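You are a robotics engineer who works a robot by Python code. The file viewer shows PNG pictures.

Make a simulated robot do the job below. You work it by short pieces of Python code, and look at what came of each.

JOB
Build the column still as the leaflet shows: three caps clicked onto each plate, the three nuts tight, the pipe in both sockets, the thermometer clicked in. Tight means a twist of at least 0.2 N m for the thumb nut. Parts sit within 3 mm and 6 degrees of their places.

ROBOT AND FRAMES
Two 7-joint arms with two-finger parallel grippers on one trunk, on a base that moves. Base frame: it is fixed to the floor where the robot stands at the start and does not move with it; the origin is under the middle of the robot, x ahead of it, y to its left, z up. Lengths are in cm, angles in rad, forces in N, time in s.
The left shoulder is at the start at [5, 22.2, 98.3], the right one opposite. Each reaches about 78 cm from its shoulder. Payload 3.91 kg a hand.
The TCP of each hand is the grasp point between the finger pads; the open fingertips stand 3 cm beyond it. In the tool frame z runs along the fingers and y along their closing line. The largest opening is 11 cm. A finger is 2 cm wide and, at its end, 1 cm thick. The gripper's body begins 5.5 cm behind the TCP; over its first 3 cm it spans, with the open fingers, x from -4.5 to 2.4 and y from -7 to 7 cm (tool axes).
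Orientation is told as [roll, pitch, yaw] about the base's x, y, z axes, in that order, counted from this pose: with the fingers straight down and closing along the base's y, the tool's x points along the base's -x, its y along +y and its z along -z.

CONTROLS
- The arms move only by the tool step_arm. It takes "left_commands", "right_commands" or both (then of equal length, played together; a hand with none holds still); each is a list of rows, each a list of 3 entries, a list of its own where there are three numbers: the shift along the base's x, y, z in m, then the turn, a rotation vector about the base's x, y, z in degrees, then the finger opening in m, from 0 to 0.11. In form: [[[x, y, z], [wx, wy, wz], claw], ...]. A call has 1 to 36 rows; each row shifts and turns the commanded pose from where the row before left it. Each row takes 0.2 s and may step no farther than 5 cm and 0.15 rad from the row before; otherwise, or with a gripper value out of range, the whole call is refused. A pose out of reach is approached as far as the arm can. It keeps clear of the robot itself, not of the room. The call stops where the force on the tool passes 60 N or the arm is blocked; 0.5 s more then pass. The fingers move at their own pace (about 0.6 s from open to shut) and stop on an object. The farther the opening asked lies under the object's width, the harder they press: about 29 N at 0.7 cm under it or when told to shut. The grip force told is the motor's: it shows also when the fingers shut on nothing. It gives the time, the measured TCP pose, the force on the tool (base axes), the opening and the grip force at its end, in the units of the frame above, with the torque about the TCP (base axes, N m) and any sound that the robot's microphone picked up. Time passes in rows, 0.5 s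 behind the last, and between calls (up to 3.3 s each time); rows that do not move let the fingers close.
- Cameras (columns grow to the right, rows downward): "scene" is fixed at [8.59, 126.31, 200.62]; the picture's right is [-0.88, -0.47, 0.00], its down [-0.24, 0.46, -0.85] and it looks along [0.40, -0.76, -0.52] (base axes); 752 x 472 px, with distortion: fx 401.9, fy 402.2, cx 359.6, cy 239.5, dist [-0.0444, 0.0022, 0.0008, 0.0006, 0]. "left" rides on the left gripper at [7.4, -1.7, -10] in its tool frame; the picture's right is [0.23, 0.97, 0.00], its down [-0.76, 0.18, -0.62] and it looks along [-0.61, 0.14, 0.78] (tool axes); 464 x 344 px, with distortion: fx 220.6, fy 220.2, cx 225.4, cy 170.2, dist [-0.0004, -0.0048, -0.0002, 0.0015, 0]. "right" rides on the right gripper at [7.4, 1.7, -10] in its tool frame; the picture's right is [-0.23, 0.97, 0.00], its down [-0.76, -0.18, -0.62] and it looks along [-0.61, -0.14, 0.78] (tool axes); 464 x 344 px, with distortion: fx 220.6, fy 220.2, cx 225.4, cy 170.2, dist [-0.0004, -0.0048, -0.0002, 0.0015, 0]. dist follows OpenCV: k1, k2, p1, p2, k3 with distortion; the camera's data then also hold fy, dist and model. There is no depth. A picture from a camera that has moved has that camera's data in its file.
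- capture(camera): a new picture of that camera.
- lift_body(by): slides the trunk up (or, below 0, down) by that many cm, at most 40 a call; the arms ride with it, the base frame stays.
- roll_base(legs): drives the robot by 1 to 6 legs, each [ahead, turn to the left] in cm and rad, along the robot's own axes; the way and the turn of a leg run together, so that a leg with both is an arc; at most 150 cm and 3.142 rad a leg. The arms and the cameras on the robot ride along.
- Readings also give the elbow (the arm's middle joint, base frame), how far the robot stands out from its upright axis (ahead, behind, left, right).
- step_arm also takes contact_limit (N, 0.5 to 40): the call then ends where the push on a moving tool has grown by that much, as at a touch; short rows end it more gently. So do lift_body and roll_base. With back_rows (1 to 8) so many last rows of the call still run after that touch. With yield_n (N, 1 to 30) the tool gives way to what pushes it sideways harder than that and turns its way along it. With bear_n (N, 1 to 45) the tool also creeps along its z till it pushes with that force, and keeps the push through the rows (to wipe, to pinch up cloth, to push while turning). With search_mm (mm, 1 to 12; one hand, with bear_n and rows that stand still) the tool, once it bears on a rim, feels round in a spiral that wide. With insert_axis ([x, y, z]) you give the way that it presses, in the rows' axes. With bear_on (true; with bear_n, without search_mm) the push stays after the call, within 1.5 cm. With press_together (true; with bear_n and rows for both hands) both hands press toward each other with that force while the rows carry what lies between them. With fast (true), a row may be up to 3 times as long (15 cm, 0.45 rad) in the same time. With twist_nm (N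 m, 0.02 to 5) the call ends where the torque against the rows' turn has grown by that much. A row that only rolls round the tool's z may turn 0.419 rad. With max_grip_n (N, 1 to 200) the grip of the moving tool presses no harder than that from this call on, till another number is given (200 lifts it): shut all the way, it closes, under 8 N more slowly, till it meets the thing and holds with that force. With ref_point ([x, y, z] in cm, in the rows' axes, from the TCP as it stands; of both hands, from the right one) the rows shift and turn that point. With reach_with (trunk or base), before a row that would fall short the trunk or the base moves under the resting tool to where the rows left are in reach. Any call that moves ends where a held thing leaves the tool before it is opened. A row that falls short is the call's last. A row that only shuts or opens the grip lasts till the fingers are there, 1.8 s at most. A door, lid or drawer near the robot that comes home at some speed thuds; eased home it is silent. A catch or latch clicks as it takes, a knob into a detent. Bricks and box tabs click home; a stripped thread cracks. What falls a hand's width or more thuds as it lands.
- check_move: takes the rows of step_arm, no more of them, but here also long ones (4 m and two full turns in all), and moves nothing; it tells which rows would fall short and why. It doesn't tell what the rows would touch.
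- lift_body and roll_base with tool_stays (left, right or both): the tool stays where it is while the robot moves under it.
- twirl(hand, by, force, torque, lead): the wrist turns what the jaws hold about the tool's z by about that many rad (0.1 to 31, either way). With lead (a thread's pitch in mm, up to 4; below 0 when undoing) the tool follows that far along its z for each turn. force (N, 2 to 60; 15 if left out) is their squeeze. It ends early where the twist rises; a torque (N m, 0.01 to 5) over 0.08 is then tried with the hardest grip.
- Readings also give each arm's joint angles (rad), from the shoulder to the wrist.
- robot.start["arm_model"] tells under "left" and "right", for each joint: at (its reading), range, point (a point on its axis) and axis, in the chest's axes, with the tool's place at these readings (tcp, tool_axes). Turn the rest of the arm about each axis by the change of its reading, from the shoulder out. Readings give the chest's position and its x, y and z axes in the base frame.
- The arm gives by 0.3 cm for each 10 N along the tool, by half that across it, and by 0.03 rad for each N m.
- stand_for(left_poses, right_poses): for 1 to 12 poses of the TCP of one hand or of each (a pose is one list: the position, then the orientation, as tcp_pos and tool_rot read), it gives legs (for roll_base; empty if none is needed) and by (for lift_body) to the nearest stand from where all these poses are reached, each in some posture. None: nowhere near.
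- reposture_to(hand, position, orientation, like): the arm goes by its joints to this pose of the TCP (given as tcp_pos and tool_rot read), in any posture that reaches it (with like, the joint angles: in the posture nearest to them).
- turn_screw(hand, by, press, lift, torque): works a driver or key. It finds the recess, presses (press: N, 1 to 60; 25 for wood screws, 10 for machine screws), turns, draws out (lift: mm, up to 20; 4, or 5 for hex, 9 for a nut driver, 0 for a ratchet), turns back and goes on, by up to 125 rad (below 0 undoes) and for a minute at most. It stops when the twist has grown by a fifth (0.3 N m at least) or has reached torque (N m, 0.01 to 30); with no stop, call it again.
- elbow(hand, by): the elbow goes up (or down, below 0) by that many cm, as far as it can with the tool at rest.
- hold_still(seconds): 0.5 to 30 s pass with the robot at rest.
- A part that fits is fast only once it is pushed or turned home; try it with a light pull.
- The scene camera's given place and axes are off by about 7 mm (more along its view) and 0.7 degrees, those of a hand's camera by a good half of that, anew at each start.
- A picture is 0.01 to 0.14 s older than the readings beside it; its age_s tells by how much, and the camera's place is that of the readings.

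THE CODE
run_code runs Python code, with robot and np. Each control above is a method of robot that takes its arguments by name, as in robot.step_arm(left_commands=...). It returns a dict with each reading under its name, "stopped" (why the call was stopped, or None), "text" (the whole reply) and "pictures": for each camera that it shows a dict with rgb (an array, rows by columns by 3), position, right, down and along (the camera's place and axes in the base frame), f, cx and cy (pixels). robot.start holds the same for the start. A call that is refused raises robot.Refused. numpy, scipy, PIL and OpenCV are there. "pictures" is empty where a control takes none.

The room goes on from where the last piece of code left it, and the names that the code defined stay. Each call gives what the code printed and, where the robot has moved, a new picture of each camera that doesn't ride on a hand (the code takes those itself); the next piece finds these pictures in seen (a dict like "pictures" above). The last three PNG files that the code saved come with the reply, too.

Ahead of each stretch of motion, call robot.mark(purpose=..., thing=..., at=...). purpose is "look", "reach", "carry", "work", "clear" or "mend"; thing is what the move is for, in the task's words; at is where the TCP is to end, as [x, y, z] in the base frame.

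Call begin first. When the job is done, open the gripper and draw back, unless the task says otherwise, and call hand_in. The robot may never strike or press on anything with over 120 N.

Request:
begin()

```text
The code runs in /workdir/runs/start0.
time_s: 0.0
left_tcp_pos: [37.09, 16.02, 102.59]
left_tool_rot: [0.0, -0.003, 0.003]
left_wrist_force: [-0.2, -1.3, 0.0]
left_wrist_torque: [-0.02, 0.01, -0.05]
left_finger_gap: 11.0
left_grip_force: 0.1
left_joint angles: [1.986, 0.688, -1.293, 1.772, -1.107, 2.011, -1.904]
left_elbow: [26.82, 39.38, 108.71]
right_tcp_pos: [36.53, -17.33, 107.46]
right_tool_rot: [0.001, -0.002, 0.001]
right_wrist_force: [-0.3, -0.3, 0.4]
right_wrist_torque: [0.0, 0.0, -0.01]
right_finger_gap: 11.02
right_grip_force: 0.0
right_joint angles: [2.224, 0.696, -1.466, 1.662, -0.976, 2.011, -2.011]
right_elbow: [24.08, -39.94, 113.06]
trunk travel left (down, up): [-22.5, 25.7]
robot x, y, heading: [0.18, -0.15, -0.001]
stands out: [41.6, 29.3, 46.4, 46.3]
chest position: [0.08, -0.12, 98.33]
chest axes: [[1.0, 0.0, 0.0], [0.0, 1.0, 0.0], [0.0, 0.0, 1.0]]
at 0 s; pictures: scene
```

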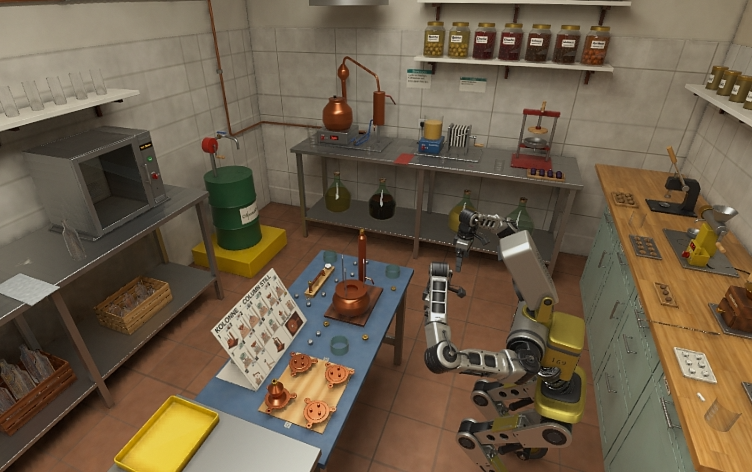

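```python
from PIL import Image
import cv2, json
print({k:(v if k not in('pictures',) else list(v.keys())) for k,v in robot.start.items() if k!='text'})
def cap(c):
    r=robot.capture(camera=c)
    return r['pictures'][c]
P={}
for c in ['scene','left','right']:
    P[c]=cap(c)
    print(c,{k:v for k,v in P[c].items() if k!='rgb'})
def up(img,box,s,name):
    im=Image.fromarray(img).crop(box); im=im.resize((int(im.width*s),int(im.height*s)),Image.LANCZOS); im.save(name)
up(P['scene']['rgb'],(190,220,430,460),4.5,'s.png')
up(P['left']['rgb'],(0,0,464,344),2.5,'l.png')
up(P['right']['rgb'],(0,0,464,344),2.5,'r.png')
```

```text
{'stopped': None, 'time_s': 0.0, 'left_tcp_pos': [37.09, 16.02, 102.59], 'left_tool_rot': [0.0, -0.003, 0.003], 'left_wrist_force': [-0.2, -1.3, 0.0], 'left_wrist_torque': [-0.02, 0.01, -0.05], 'left_finger_gap': 11.0, 'left_grip_force': 0.1, 'left_joint angles': [1.986, 0.688, -1.293, 1.772, -1.107, 2.011, -1.904], 'left_elbow': [26.82, 39.38, 108.71], 'right_tcp_pos': [36.53, -17.33, 107.46], 'right_tool_rot': [0.001, -0.002, 0.001], 'right_wrist_force': [-0.3, -0.3, 0.4], 'right_wrist_torque': [0.0, 0.0, -0.01], 'right_finger_gap': 11.02, 'right_grip_force': 0.0, 'right_joint angles': [2.224, 0.696, -1.466, 1.662, -0.976, 2.011, -2.011], 'right_elbow': [24.08, -39.94, 113.06], 'trunk travel left (down, up)': [-22.5, 25.7], 'robot x, y, heading': [0.18, -0.15, -0.001], 'stands out': [41.6, 29.3, 46.4, 46.3], 'chest position': [0.08, -0.12, 98.33], 'chest axes': [[1.0, 0.0, 0.0], [0.0, 1.0, 0.0], [0.0, 0.0, 1.0]], 'pictures': ['scene', 'right', 'left'], 'arm_model': {'left': {'at': [1.98688, 0.68818, -1.29242, 1.77151, -1.10724, 2.00992, -1.90503], 'range': [[-1.15192, 2.96706], [-0.40143, 2.56563], [-2.56563, 2.56563], [0.03491, 2.51327], [-2.86234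, 2.86234], [-2.00713, 2.00713], [-3.00197, 3.00197]], 'point': [[5.0, 15.78, 0.0], [5.0, 22.22, 0.0], [11.31, 27.9, 2.79], [26.92, 39.64, 10.29], [31.23, 32.72, 15.02], [37.06, 15.98, 23.36], [37.06, 15.98, 17.86]], 'axis': [[0.0, -1.0, 0.0], [-0.4041, 0.0, 0.9147], [-0.7065, -0.6352, -0.3121], [0.5482, -0.2122, -0.809], [-0.2978, 0.8544, -0.4259], [0.9442, 0.3294, 0.0007], [-0.0009, 0.0005, 1.0]], 'slides': [False, False, False, False, False, False, False], 'tcp': [37.08, 15.98, 4.36], 'tool_axes': [[-1.0, -0.0015, -0.0009], [-0.0015, 1.0, -0.0005], [0.0009, -0.0005, -1.0]]}, 'right': {'at': [2.2232, 0.69656, -1.4659, 1.66225, -0.97634, 2.00992, -2.01149], 'range': [[-1.15192, 2.96706], [-0.40143, 2.56563], [-2.56563, 2.56563], [0.03491, 2.51327], [-2.86234, 2.86234], [-2.00713, 2.00713], [-3.00197, 3.00197]], 'point': [[5.0, -15.78, 0.0], [5.0, -22.22, 0.0], [10.44, -27.95, 4.16], [24.03, -39.79, 14.8], [28.88, -33.39, 19.74], [36.43, -17.36, 28.08], [36.44, -17.36, 22.58]], 'axis': [[0.0, -1.0, 0.0], [0.6071, 0.0, -0.7946], [0.6095, -0.6416, 0.4657], [-0.6572, -0.0803, 0.7495], [0.3859, 0.8183, 0.4261], [-0.9045, 0.4265, 0.0], [0.0004, 0.0009, -1.0]], 'slides': [False, False, False, False, False, False, False], 'tcp': [36.44, -17.35, 9.08], 'tool_axes': [[-1.0, 0.0, -0.0004], [0.0, 1.0, 0.0009], [0.0004, 0.0009, -1.0]]}}}
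scene {'position': array([  8.59, 126.31, 200.62]), 'right': array([-0.8842, -0.4671,  0.    ]), 'down': array([-0.2423,  0.4588, -0.8548]), 'along': array([ 0.3993, -0.7559, -0.5189]), 'f': 401.9, 'cx': 359.6, 'cy': 239.5, 'fy': 402.2, 'dist': array([-0.0444,  0.0022,  0.0008,  0.0006,  0.    ]), 'model': 'radial', 'age_s': 0.111}
left {'position': array([ 29.87,  14.34, 112.58]), 'right': array([-0.2302,  0.9731, -0.0016]), 'down': array([0.7606, 0.1809, 0.6235]), 'along': array([ 0.607 ,  0.1423, -0.7819]), 'f': 220.6, 'cx': 225.4, 'cy': 170.2, 'fy': 220.2, 'dist': array([-0.0004, -0.0048, -0.0002,  0.0015,  0.    ]), 'model': 'radial', 'age_s': 0.026}
right {'position': array([ 29.13, -15.72, 117.46]), 'right': array([0.2278, 0.9738, 0.0023]), 'down': array([ 0.7608, -0.1795,  0.6237]), 'along': array([ 0.6077, -0.1403, -0.7817]), 'f': 220.6, 'cx': 225.4, 'cy': 170.2, 'fy': 220.2, 'dist': array([-0.0004, -0.0048, -0.0002,  0.0015,  0.    ]), 'model': 'radial', 'age_s': 0.031}
at 0 s; pictures: s.png, l.png, r.png
```

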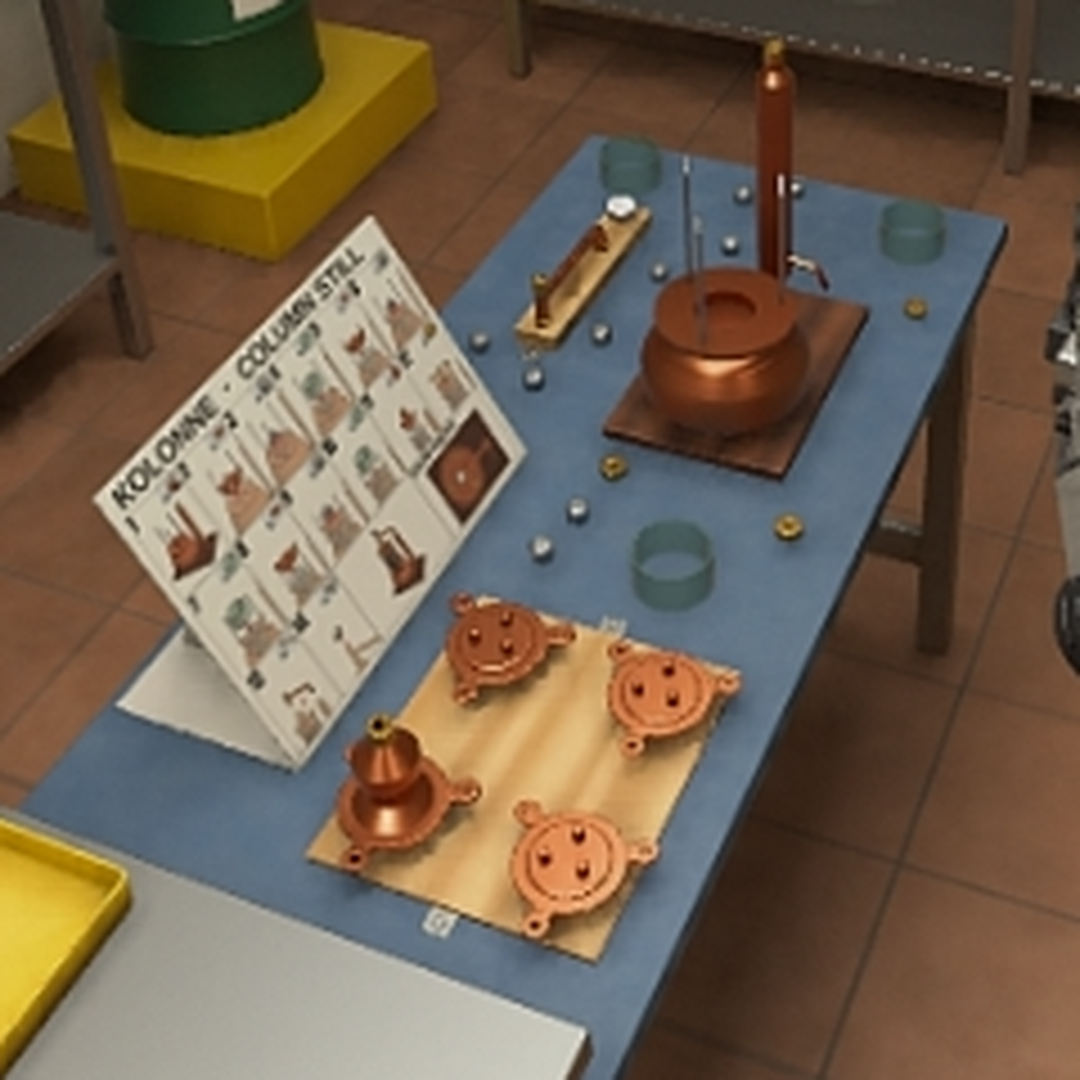

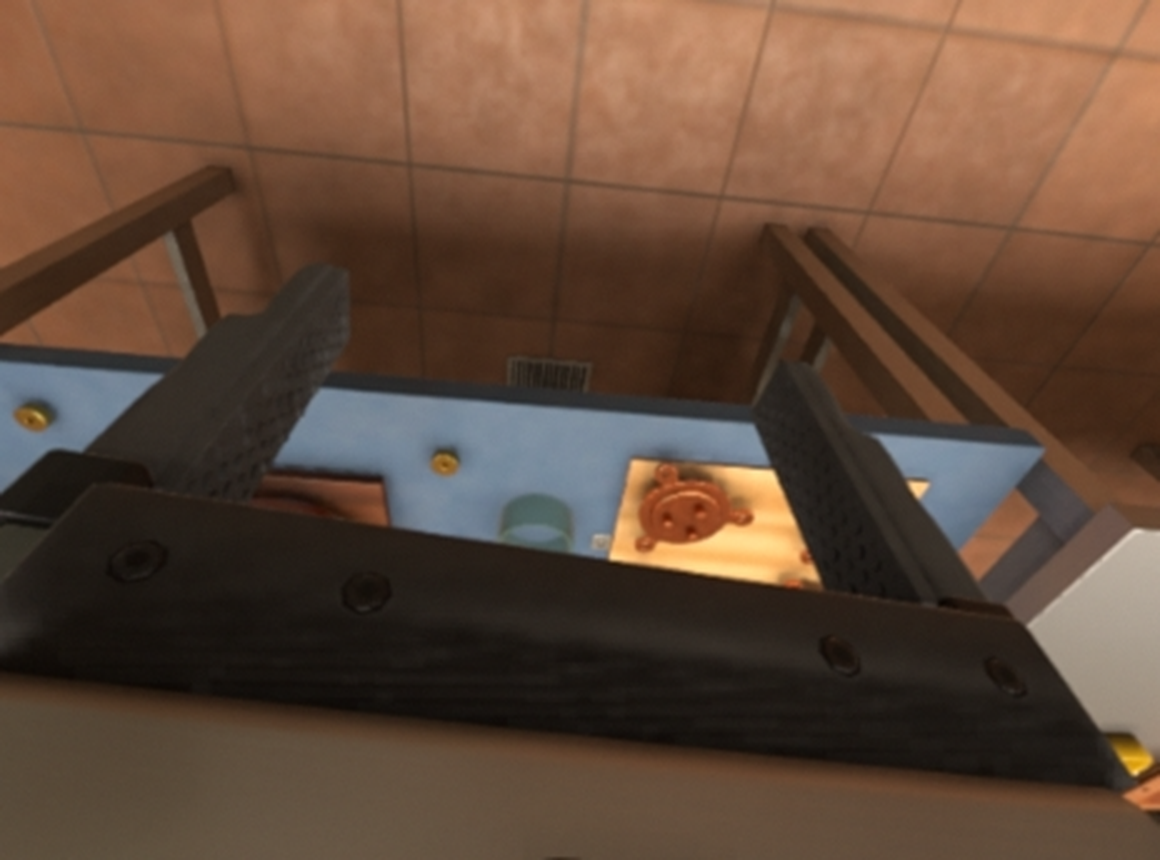

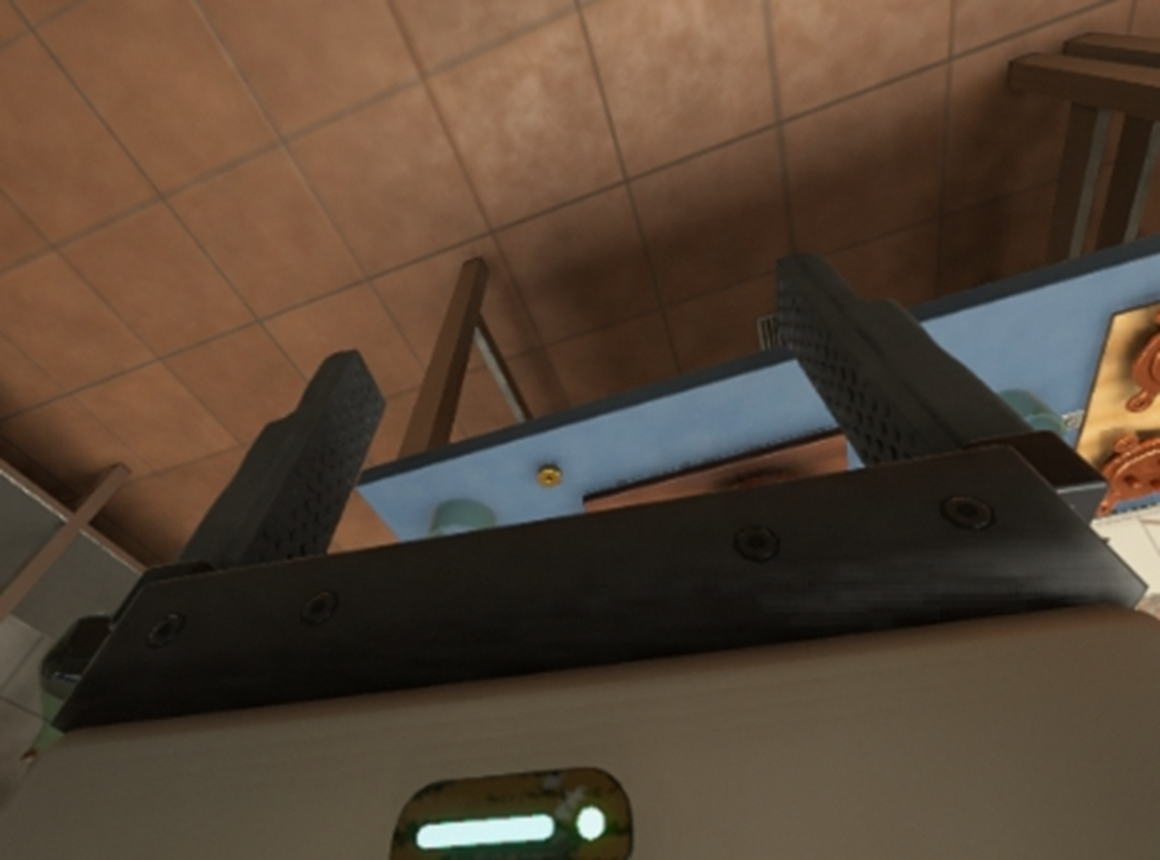

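```python
from scipy.spatial.transform import Rotation as Rot
def K(p): return np.array([[p['f'],0,p['cx']],[0,p.get('fy',p['f']),p['cy']],[0,0,1.]])
def Rc(p): return np.array([p['right'],p['down'],p['along']]).T
def ray(p,uv):
    n=cv2.undistortPoints(np.array([[uv]],float),K(p),np.array(p['dist'],float))[0,0]
    d=Rc(p)@np.array([n[0],n[1],1.]); return np.array(p['position'],float),d/np.linalg.norm(d)
def onz(p,uv,z):
    o,d=ray(p,uv); return o+d*(z-o[2])/d[2]
def proj(p,X):
    X=np.atleast_2d(np.array(X,float)); Xc=(X-p['position'])@Rc(p)
    uv,_=cv2.projectPoints(Xc,np.zeros(3),np.zeros(3),K(p),np.array(p['dist'],float)); return uv[:,0]
def tri(obs):
    A=np.zeros((3,3));b=np.zeros(3);rs=[ray(p,uv) for p,uv in obs]
    for o,d in rs:
        M=np.eye(3)-np.outer(d,d);A+=M;b+=M@o
    X=np.linalg.solve(A,b)
    return X,[float(np.linalg.norm(np.cross(X-o,d))) for o,d in rs]
S=P['scene']
def sp(x,y): return (190+x/4.5-0.5,220+y/4.5-0.5)
def hp(x,y,s=2.5): return (x/s-0.5,y/s-0.5)
print(tri([(S,sp(790,526)),(P['left'],hp(445,463))]))
print(tri([(S,sp(916,308)),(P['left'],hp(33,416)),(P['right'],hp(549,476))]))
print(tri([(S,sp(740,670)),(P['left'],hp(631,460)),(P['right'],hp(1113,313))]))
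print(tri([(S,sp(1006,222)),(P['right'],hp(357,486))]))
src=np.float32([sp(95,497),sp(370,215),sp(526,455),sp(298,768)])
H=cv2.getPerspectiveTransform(src,np.float32([[0,0],[1200,0],[1200,850],[0,850]]))
Image.fromarray(cv2.warpPerspective(S['rgb'],H,(1200,850),flags=cv2.INTER_CUBIC)).save('leaf.png')
```

```text
(array([66.74005175, 11.51480306, 73.34708345]), [0.4718178078976414, 0.47181780789766525])
(array([ 70.49172878, -26.71932166,  72.38378892]), [0.7092903106696817, 0.6615871832159678, 0.43010141345252845])
(array([63.34774887, 28.54141537, 71.74979165]), [0.5137549445097668, 0.7691949304927371, 0.5140481902834896])
(array([ 68.03880096, -49.76195157,  70.66850531]), [0.48932586419581636, 0.4893258641958206])
at 0 s; pictures: leaf.png
```

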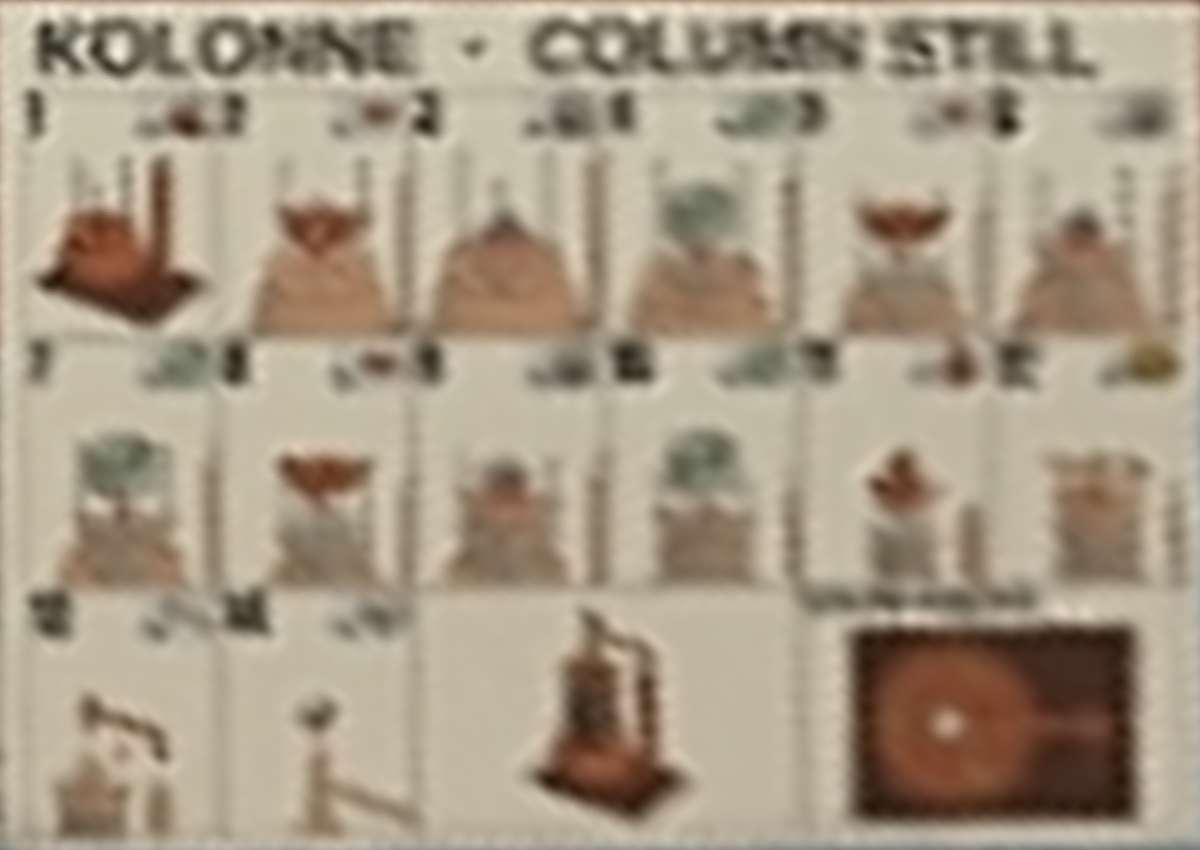

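```python
Z0=71.5
pts={'tableFR':(1006,222,0),'tableFar':(590,137,0),'tableNearL':(622,1078,0),'tableFarL':(20,812,0),
'glassA':(672,578,0),'glassB':(912,243,0),'glassC':(630,178,0),
'nut1':(790,526,1),'nut2':(916,308,1),'nut3':(612,466,1),
'cap1':(578,510,1),'cap2':(542,548,1),'cap3':(533,377,1),'cap4':(479,341,1),'cap5':(601,332,1),'cap6':(659,270,1),'cap7':(730,243,1),'cap8':(742,194,1),'cap9':(796,187,1),
'plateA':(660,692,2),'plateB':(568,860,2),'plateC':(497,642,2),'dome':(392,805,2),
'boardc1':(740,670,0.5),'boardc2':(598,960,.5),'boardc3':(307,857,.5),
'base1':(783,472,1.5),'base2':(868,305,1.5),'base3':(604,430,1.5),'boilertop':(724,307,12),
'rack1':(517,328,1),'rack2':(650,210,1),'thermo':(620,206,5),'leafBL':(298,768,0),'leafBR':(526,455,0),'leafback':(118,706,0)}
for k,(x,y,h) in pts.items(): print(k,onz(S,sp(x,y),Z0+h).round(1))
up(S['rgb'],(290,220,420,335),8,'s.png')
up(S['rgb'],(250,325,370,445),8,'s2.png')
```

```text
tableFR [ 67.2 -48.   71.5]
tableFar [122.9 -40.4  71.5]
tableNearL [52.4 65.8 71.5]
tableFarL [108.8  70.3  71.5]
glassA [73.9 21.7 71.5]
glassB [ 75.7 -38.6  71.5]
glassC [113.1 -34.6  71.5]
nut1 [66.7 11.2 72.5]
nut2 [ 69.7 -26.   72.5]
nut3 [86.6 12.2 72.5]
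cap1 [86.2 19.1 72.5]
cap2 [86.5 25.1 72.5]
cap3 [101.5   4.4  72.5]
cap4 [110.3   2.1  72.5]
cap5 [99.1 -5.6 72.5]
cap6 [ 99.2 -18.5  72.5]
cap7 [ 94.4 -27.1  72.5]
cap8 [ 98.1 -36.9  72.5]
cap9 [ 92.8 -41.4  72.5]
plateA [67.1 35.4 73.5]
plateB [65.  53.4 73.5]
plateC [83.  37.5 73.5]
dome [80.6 55.9 73.5]
boardc1 [62.7 28.8 72. ]
boardc2 [58.8 58.9 72. ]
boardc3 [84.5 62.4 72. ]
base1 [70.5  5.3 73. ]
base2 [ 74.5 -23.4  73. ]
base3 [89.8  8.4 73. ]
boilertop [82.2 -3.8 83.5]
rack1 [107.8  -1.8  72.5]
rack2 [106.5 -28.5  72.5]
thermo [107.  -22.7  76.5]
leafBL [91.2 55.7 71.5]
leafBR [95.9 14.1 71.5]
leafback [109.6  58.2  71.5]
at 0 s; pictures: s.png, s2.png
```

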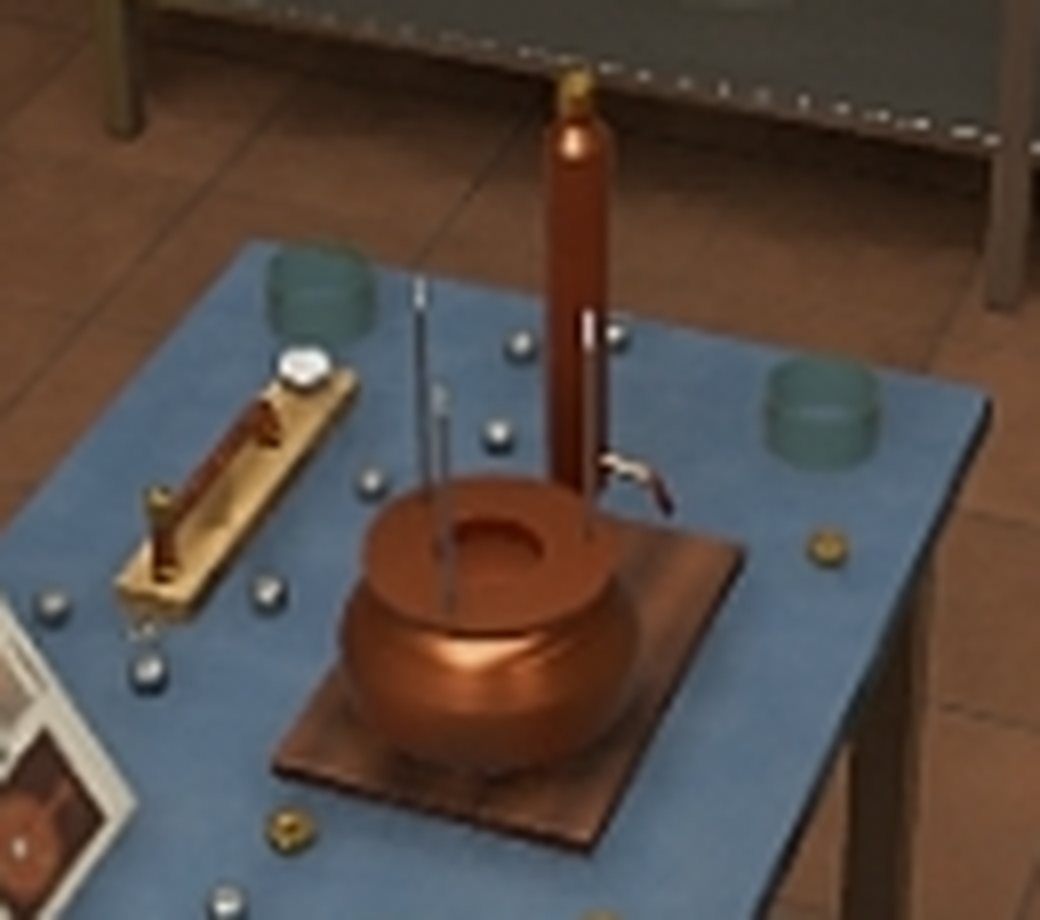

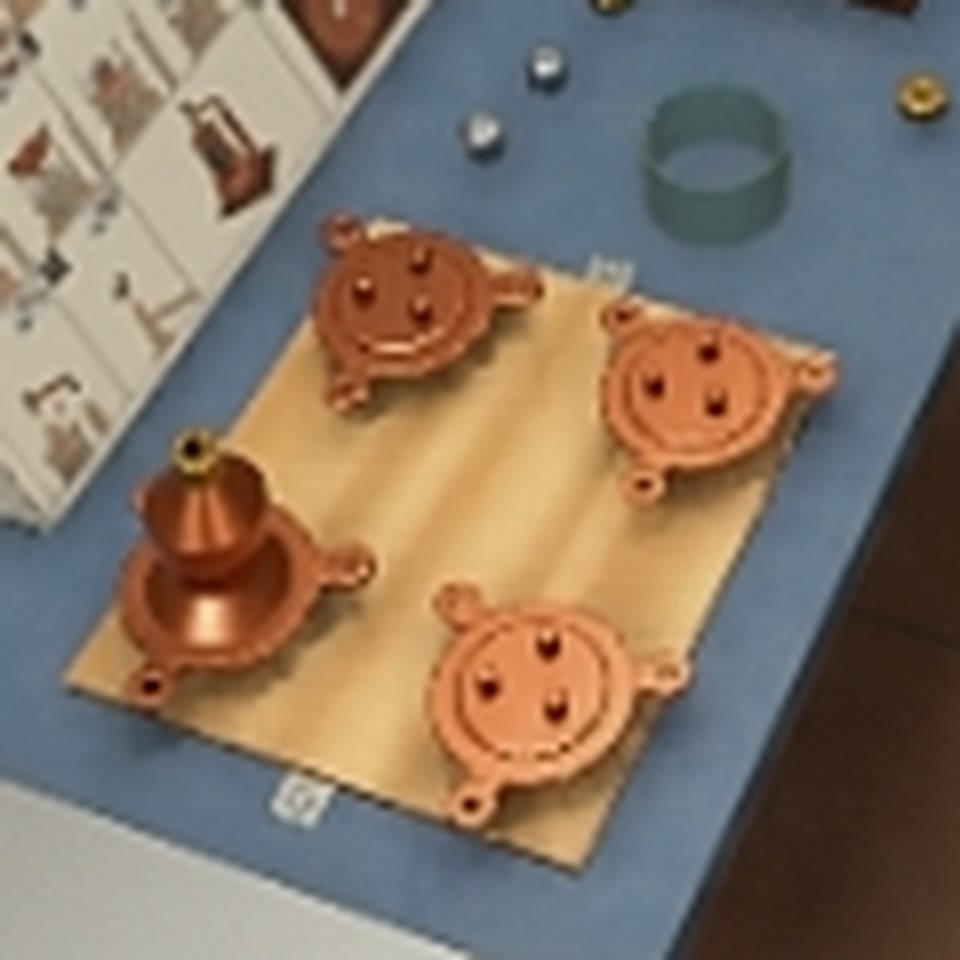

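```python
im=S['rgb'].copy()
s=3.6
big=np.array(Image.fromarray(im).crop((330,190,620,472)).resize((int(290*s),int(282*s)),Image.LANCZOS))
def dr(big,X,box0,s,col=(0,255,0),p=S):
    uv=(proj(p,X)+0.5-np.array(box0))*s
    cv2.polylines(big,[uv.round().astype(np.int32)],False,col,1,cv2.LINE_AA)
b2=big.copy()
for z,c in [(0,(0,255,0)),(40,(0,255,255)),(71,(255,0,255))]:
    dr(b2,[[x,0,z] for x in range(-30,41,5)],(330,190),s,c)
    for x in range(-30,41,10): dr(b2,[[x,-10,z],[x,10,z]],(330,190),s,c)
Image.fromarray(big).save('s.png');Image.fromarray(b2).save('s2.png')
print(robot.stand_for(right_poses=[[113,-34.6,75,0,0,0]]))
print(robot.stand_for(left_poses=[[110,2,74,0,0,0],[82,-4,105,0,0,0]]))
```

```text
{'stopped': None, 'text': 'legs: [[0.0, -0.464], [50.31, 0.0], [0.0, 1.511]]\nby: -20.0', 'legs': [[0.0, -0.464], [50.31, 0.0], [0.0, 1.511]], 'by': -20.0, 'pictures': {}}
{'stopped': None, 'text': 'legs: [[0.0, -0.464], [50.31, 0.0], [0.0, -0.059]]\nby: 0.0', 'legs': [[0.0, -0.464], [50.31, 0.0], [0.0, -0.059]], 'by': 0.0, 'pictures': {}}
at 0 s; pictures: scene, s.png, s2.png
```

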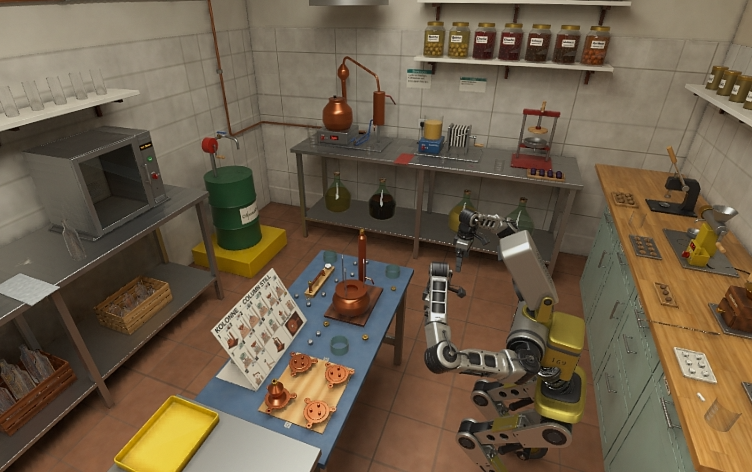

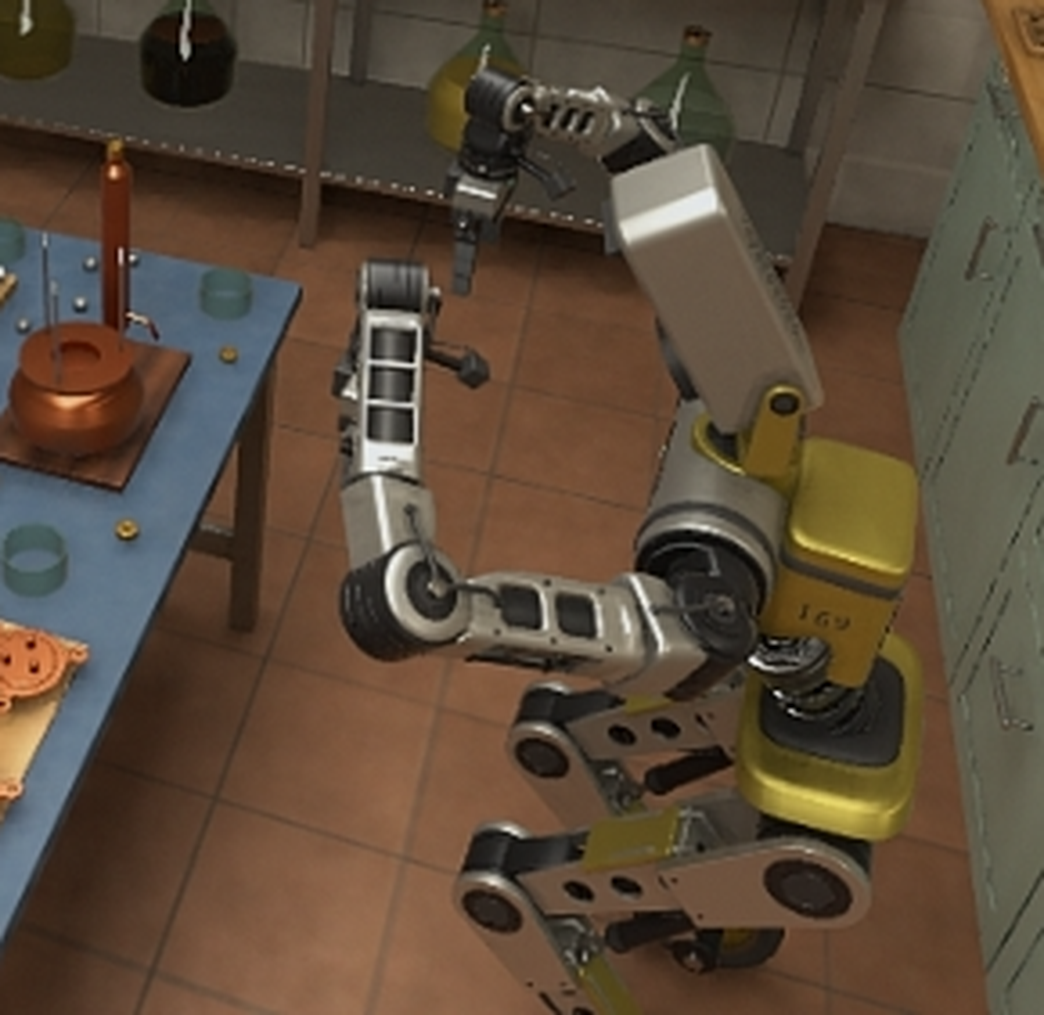

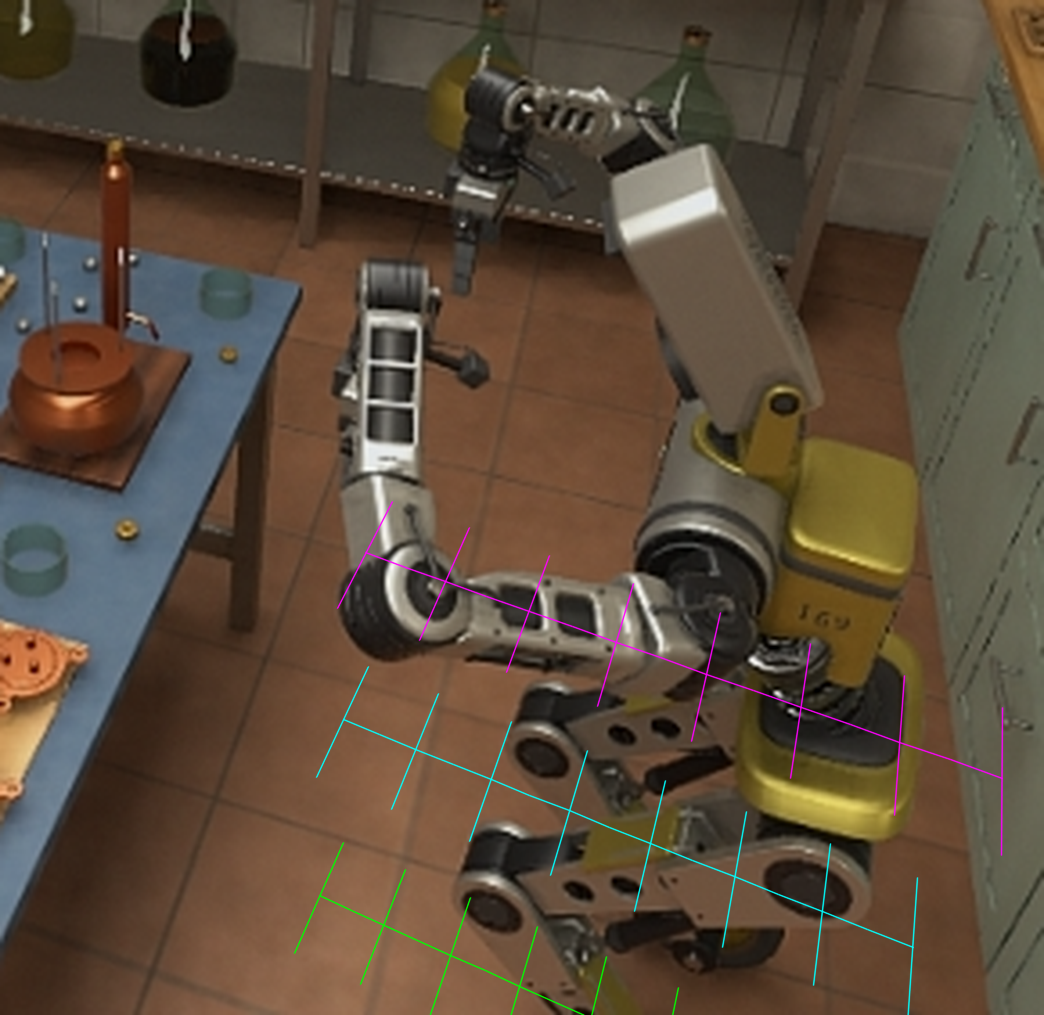

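```python
def s8(x,y): return (290+x/8-0.5,220+y/8-0.5)
def onplane(p,uv,X0,n):
    o,d=ray(p,uv); n=np.array(n,float); return o+d*((np.array(X0)-o)@n)/(d@n)
def height_over(p,uv,xy):
    o,d=ray(p,uv); t=((np.array(xy)-o[:2])@d[:2])/(d[:2]@d[:2]); return o+t*d
c1=onz(S,s8(590,848),73);c2=onz(S,s8(745,542),73);c3=onz(S,s8(273,765),73);print(c1,c2,c3)
n=(c3-c1)/np.linalg.norm(c3-c1);mid=(c1+c3)/2
print('boiler',onplane(S,s8(490,553),mid,n),'cond top',onplane(S,s8(575,78),mid,n))
for zt in (83,85,87):
  print(zt,onz(S,s8(490,553),zt).round(1))
  for b,t in [((451,612),(439,385)),((589,541),(589,312)),((430,512),(419,278))]:
    B=onz(S,s8(*b),zt);print('   ',B.round(1),height_over(S,s8(*t),B[:2]).round(1))
for nm,b,t in [('leafL',(298,768),(95,497)),('leafR',(526,455),(370,215))]:
    B=onz(S,sp(*b),71.5);print(nm,B,onplane(S,sp(*t),B,[-0.1288,0.9917,0]))
r=robot.check_move(left_commands=[[[0.05,0.1,0.0],[0,-20,0],0.11]]);print(r)
```

```text
[70.29399075  5.97456135 73.        ] [ 74.3824154  -23.47484003  73.        ] [89.86449704  8.5022576  73.        ]
boiler [81.35070062 -2.60575277 84.07978328] cond top [ 83.15964094 -16.61134294 108.30846984]
83 [82.  -3.8 83. ]
    [81.4  2.  83. ] [81.7  2.2 98.9]
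    [77.4 -7.5 83. ] [77.5 -7.5 99.3]
    [87.1 -5.6 83. ] [87.3 -5.4 99.7]
85 [80.8 -1.6 85. ]
    [80.1  4.1 85. ] [ 80.5   4.3 100.6]
    [76.2 -5.3 85. ] [ 76.3  -5.2 101. ]
    [85.8 -3.3 85. ] [ 86.   -3.2 101.4]
87 [79.5  0.6 87. ]
    [78.9  6.2 87. ] [ 79.2   6.4 102.4]
    [75.1 -3.  87. ] [ 75.1  -2.9 102.7]
    [84.4 -1.1 87. ] [ 84.6  -0.9 103.2]
leafL [91.17705478 55.65543756 71.5       ] [105.8441738   57.56037346  97.95476482]
leafR [95.90224944 14.08535403 71.5       ] [110.82859236  16.02395741  98.08573888]
{'stopped': None, 'text': 'every row is in reach', 'every row is in reach': '', 'pictures': {}}
at 0 s; pictures: scene
```

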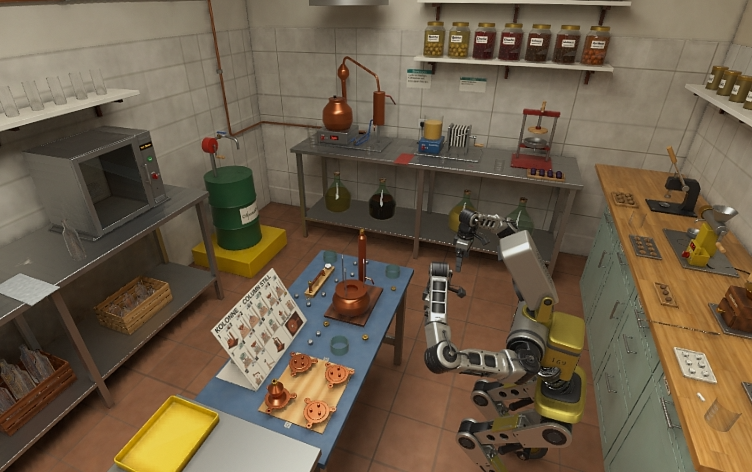

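```python
import pickle
ST={}
def upd(r,show=True):
    for k,v in r.items():
        if k not in('text','pictures'): ST[k]=v
    if show: print(r['text'])
    return r
PICS={}
def snap(name,c,s=2.5,rot=True,save=None):
    r=robot.capture(camera=c); p=r['pictures'][c]; PICS[name]=p
    p['tcp']=np.array(ST.get(c+'_tcp_pos',[0,0,0]));p['rot']=np.array(ST.get(c+'_tool_rot',[0,0,0]));p['cam']=c
    im=Image.fromarray(p['rgb']).resize((int(p['rgb'].shape[1]*s),int(p['rgb'].shape[0]*s)),Image.LANCZOS)
    if save is not False: im.save(save or (c[0]+'.png'))
    return p
for uv in [(0,362),(400,390),(740,420),(1043,447)]: print(onz(P['left'],hp(*uv),71.5).round(1))
for uv in [(357,486),(797,358),(1160,255)]: print(onz(P['right'],hp(*uv),71.5).round(1))
robot.mark(purpose='reach',thing='first plate',at=[76,20,114.6])
upd(robot.lift_body(by=12))
upd(robot.roll_base(legs=[[21.7,-0.30]]))
snap('L1','left');snap('R1','right')
```

```text
[ 66.2 -28.3  71.5]
[61.1  6.3 71.5]
[57.2 37.7 71.5]
[53.4 67.9 71.5]
[ 67.9 -49.6  71.5]
[61.7 -0.1 71.5]
[58.2 30.  71.5]
time_s: 2.0
left_tcp_pos: [37.06, 15.96, 114.66]
left_tool_rot: [0.0, -0.001, 0.003]
left_wrist_force: [0.5, 0.5, 1.1]
left_wrist_torque: [-0.03, 0.0, -0.01]
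left_finger_gap: 11.0
left_grip_force: 0.0
left_joint angles: [1.986, 0.689, -1.293, 1.773, -1.108, 2.009, -1.904]
left_elbow: [26.64, 39.77, 120.29]
right_tcp_pos: [36.34, -17.28, 119.37]
right_tool_rot: [0.003, -0.002, 0.001]
right_wrist_force: [0.5, 0.2, -0.5]
right_wrist_torque: [-0.01, 0.02, -0.01]
right_finger_gap: 11.02
right_grip_force: 0.2
right_joint angles: [2.22, 0.696, -1.464, 1.663, -0.977, 2.011, -2.009]
right_elbow: [24.12, -39.85, 125.33]
trunk travel left (down, up): [-34.5, 13.7]
robot x, y, heading: [0.18, -0.15, -0.001]
stands out: [41.6, 29.3, 46.4, 46.3]
chest position: [0.05, -0.01, 110.23]
chest axes: [[1.0, 0.0, -0.0001], [0.0, 1.0, 0.0], [0.0001, 0.0, 1.0]]
time_s: 4.0
left_tcp_pos: [61.57, 1.02, 114.64]
left_tool_rot: [-0.001, -0.001, -0.299]
left_wrist_force: [-0.7, 0.2, 0.5]
left_wrist_torque: [0.0, -0.02, -0.03]
left_finger_gap: 11.0
left_grip_force: 0.0
left_joint angles: [1.986, 0.688, -1.292, 1.772, -1.107, 2.011, -1.904]
left_elbow: [59.15, 26.62, 120.25]
right_tcp_pos: [51.3, -30.63, 119.34]
right_tool_rot: [0.002, 0.001, -0.301]
right_wrist_force: [-0.2, 0.2, -0.3]
right_wrist_torque: [0.0, 0.06, -0.02]
right_finger_gap: 11.02
right_grip_force: 0.0
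right_joint angles: [2.222, 0.695, -1.463, 1.66, -0.977, 2.012, -2.011]
right_elbow: [32.63, -48.3, 125.23]
trunk travel left (down, up): [-34.5, 13.8]
robot x, y, heading: [21.6, -3.27, -0.296]
stands out: [41.6, 29.3, 46.4, 46.2]
chest position: [21.4, -3.2, 110.28]
chest axes: [[0.9556, -0.2947, -0.0003], [0.2947, 0.9556, 0.0001], [0.0002, -0.0002, 1.0]]
at 4 s; pictures: scene, l.png, r.png
```

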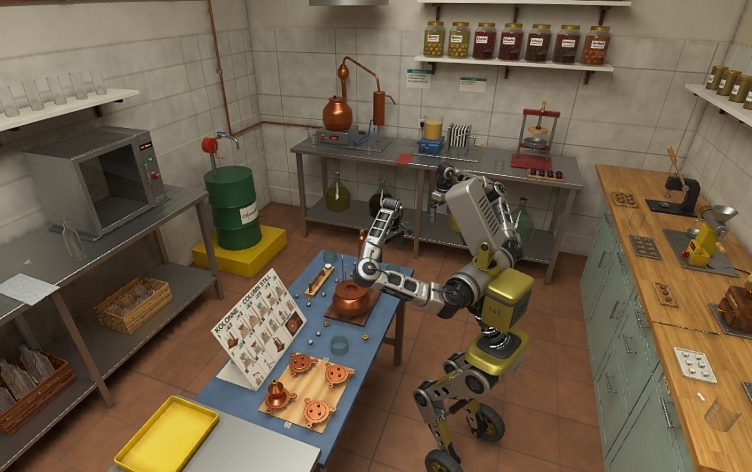

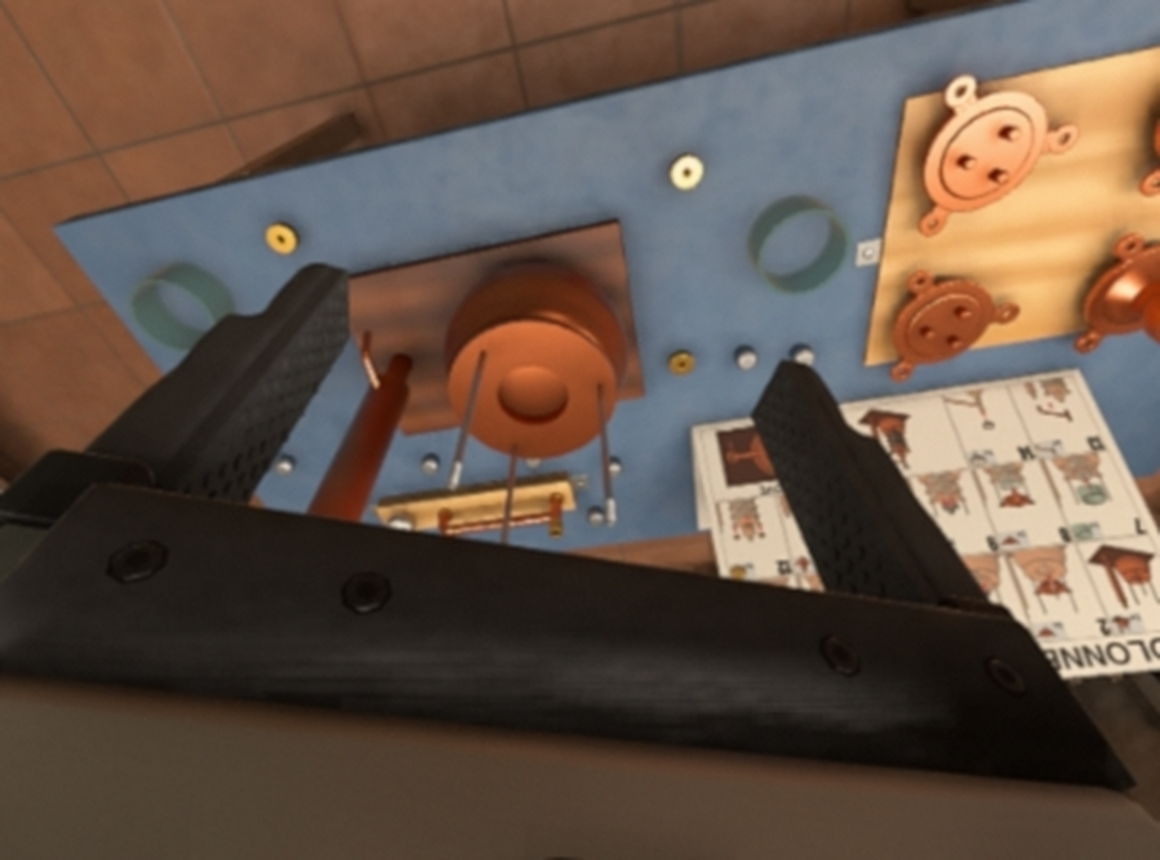

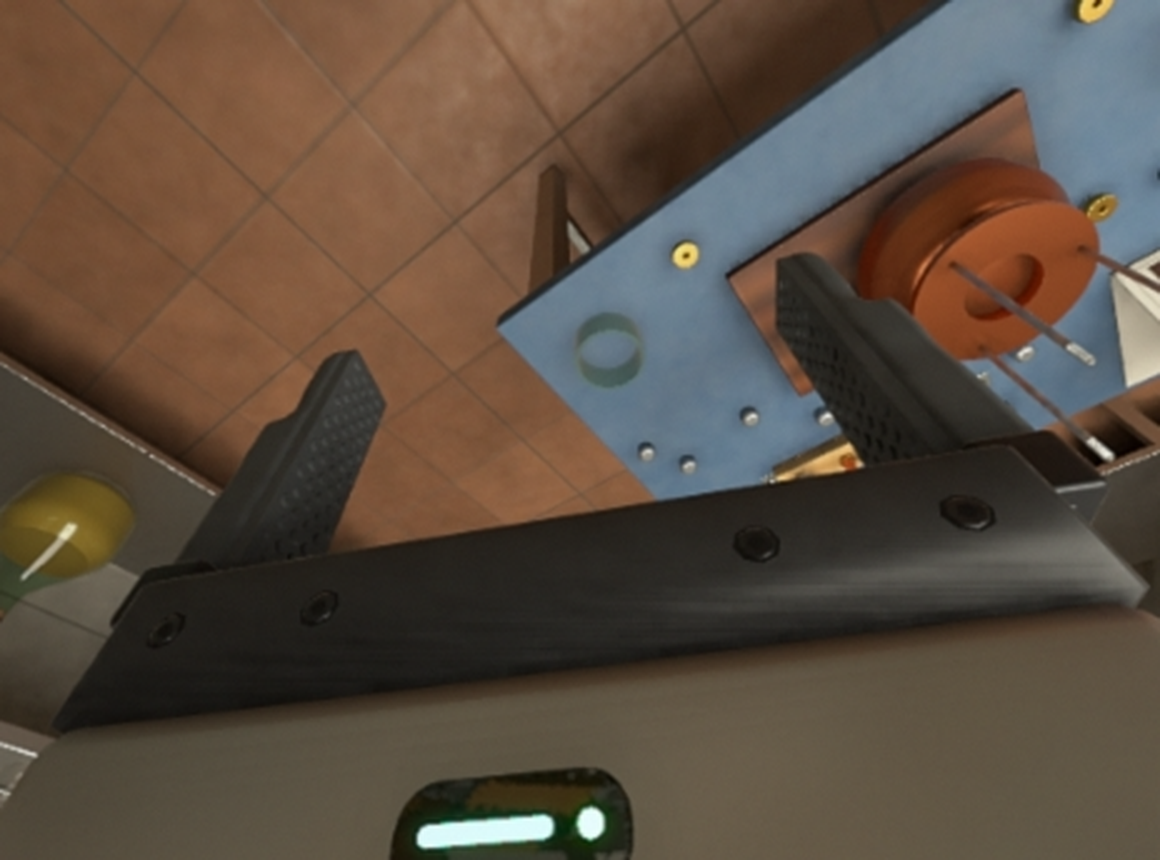

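```python
S1=seen['scene'];PICS['S1']=S1
s=5
box=(370,290,570,472)
big=np.array(Image.fromarray(S1['rgb']).crop(box).resize((200*s,182*s),Image.LANCZOS))
def rob2w(X,pose=None):
    x,y,h=pose or ST['robot x, y, heading'];X=np.atleast_2d(np.array(X,float))
    return X@Rot.from_euler('z',h).as_matrix().T+[x,y,0]
for z in (40,50,60,70,80):
    dr(big,rob2w([[x,18,z] for x in range(-20,21,5)]),box[:2],s,(0,255,0))
for x in (-20,-10,0,10,20):
    dr(big,rob2w([[x,18,z] for z in range(40,81,5)]),box[:2],s,(0,255,255) if x else (255,0,0))
Image.fromarray(big).save('s.png')
print(tri([(PICS['L1'],hp(686,172)),(PICS['R1'],hp(1094,7)),(P['left'],hp(445,463))]))
print(tri([(PICS['L1'],hp(282,239)),(PICS['R1'],hp(685,254)),(P['left'],hp(33,416)),(P['right'],hp(549,476))]))
print(tri([(PICS['L1'],hp(55,227)),(PICS['R1'],hp(497,324)),(P['right'],hp(357,486))]))
print('rodbase',tri([(PICS['L1'],hp(484,352)),(PICS['R1'],hp(954,265))]),tri([(PICS['L1'],hp(600,386)),(PICS['R1'],hp(1081,250))]),tri([(PICS['L1'],hp(516,444)),(PICS['R1'],hp(980,347))]))
print('rodtop',tri([(PICS['L1'],hp(454,487)),(PICS['R1'],hp(1092,361))]))
```

```text
(array([67.87194376, 11.16239047, 72.25283493]), [0.3449654445452078, 0.4270830023425533, 0.37813049629386325])
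(array([ 70.92608405, -26.88346386,  72.13526245]), [0.20616668440613323, 0.5457974193970919, 0.47769538968499553, 0.3319372834910868])
(array([ 68.3886842 , -49.74801541,  70.49900943]), [0.514398775784887, 0.6533292902036045, 0.48336376257835306])
rodbase (array([78.23541219, -7.03766341, 83.18301393]), [0.09783666864150763, 0.09783666864152489]) (array([82.73258724,  2.90920157, 82.71998059]), [0.15149205403644317, 0.15149205403643462]) (array([89.1178572 , -5.61633239, 82.63689991]), [0.2322034356702586, 0.23220343567026372])
rodtop (array([78.12658781, -7.04730869, 99.49491226]), [0.3101887887601824, 0.310188788760207])
at 4 s; pictures: s.png
```

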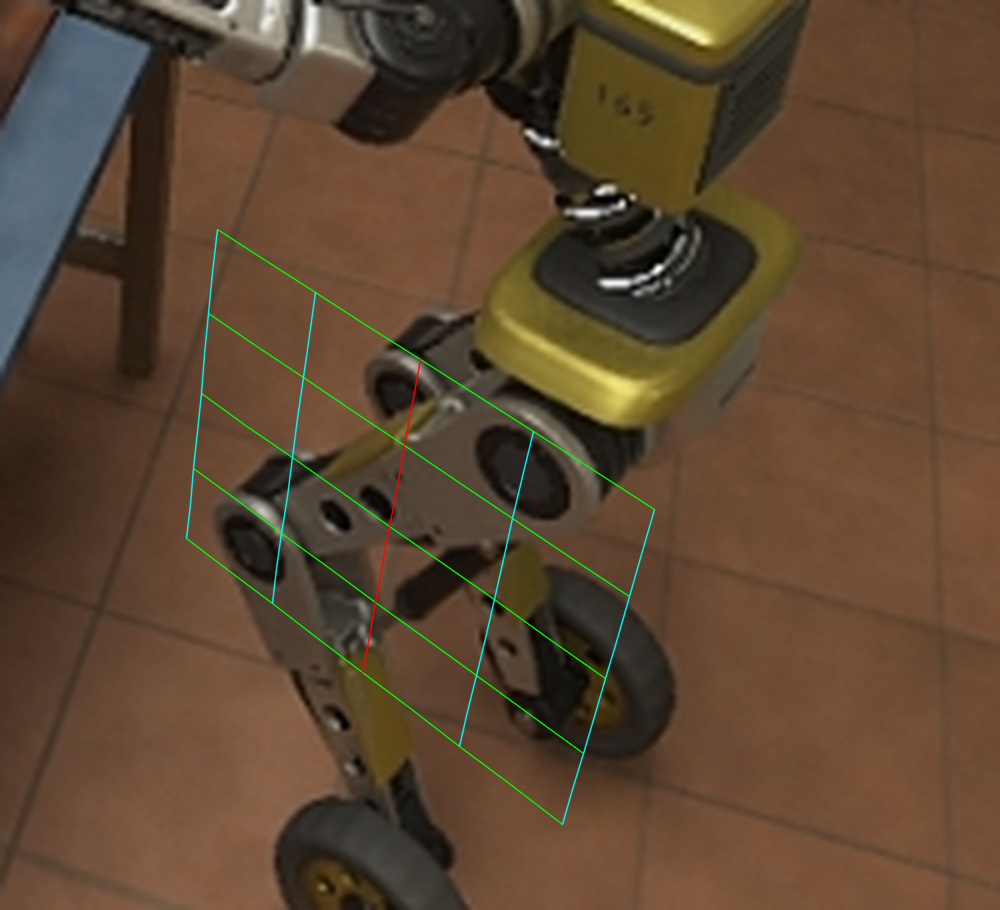

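```python
robot.mark(purpose='reach',thing='first plate',at=[81.4,15.3,114.6])
upd(robot.roll_base(legs=[[25.4,0.425]]))
snap('L2','left');snap('R2','right')
```

```text
time_s: 6.0
left_tcp_pos: [81.2, 15.08, 114.71]
left_tool_rot: [0.001, -0.001, 0.127]
left_wrist_force: [0.4, 0.0, -0.2]
left_wrist_torque: [-0.01, -0.01, 0.0]
left_finger_gap: 11.0
left_grip_force: 0.1
left_joint angles: [1.986, 0.688, -1.292, 1.772, -1.107, 2.011, -1.904]
left_elbow: [68.0, 37.54, 120.6]
right_tcp_pos: [84.68, -18.2, 119.5]
right_tool_rot: [0.001, 0.0, 0.125]
right_wrist_force: [-0.3, -0.4, 0.2]
right_wrist_torque: [0.06, 0.0, 0.01]
right_finger_gap: 11.02
right_grip_force: 0.0
right_joint angles: [2.222, 0.696, -1.461, 1.66, -0.977, 2.014, -2.011]
right_elbow: [75.26, -42.02, 125.0]
trunk travel left (down, up): [-34.5, 13.8]
robot x, y, heading: [46.5, -5.8, 0.13]
stands out: [41.5, 29.3, 46.4, 46.3]
chest position: [46.29, -5.49, 110.2]
chest axes: [[0.9922, 0.125, 0.0002], [-0.125, 0.9922, 0.0001], [-0.0002, -0.0001, 1.0]]
at 6 s; pictures: scene, l.png, r.png
```

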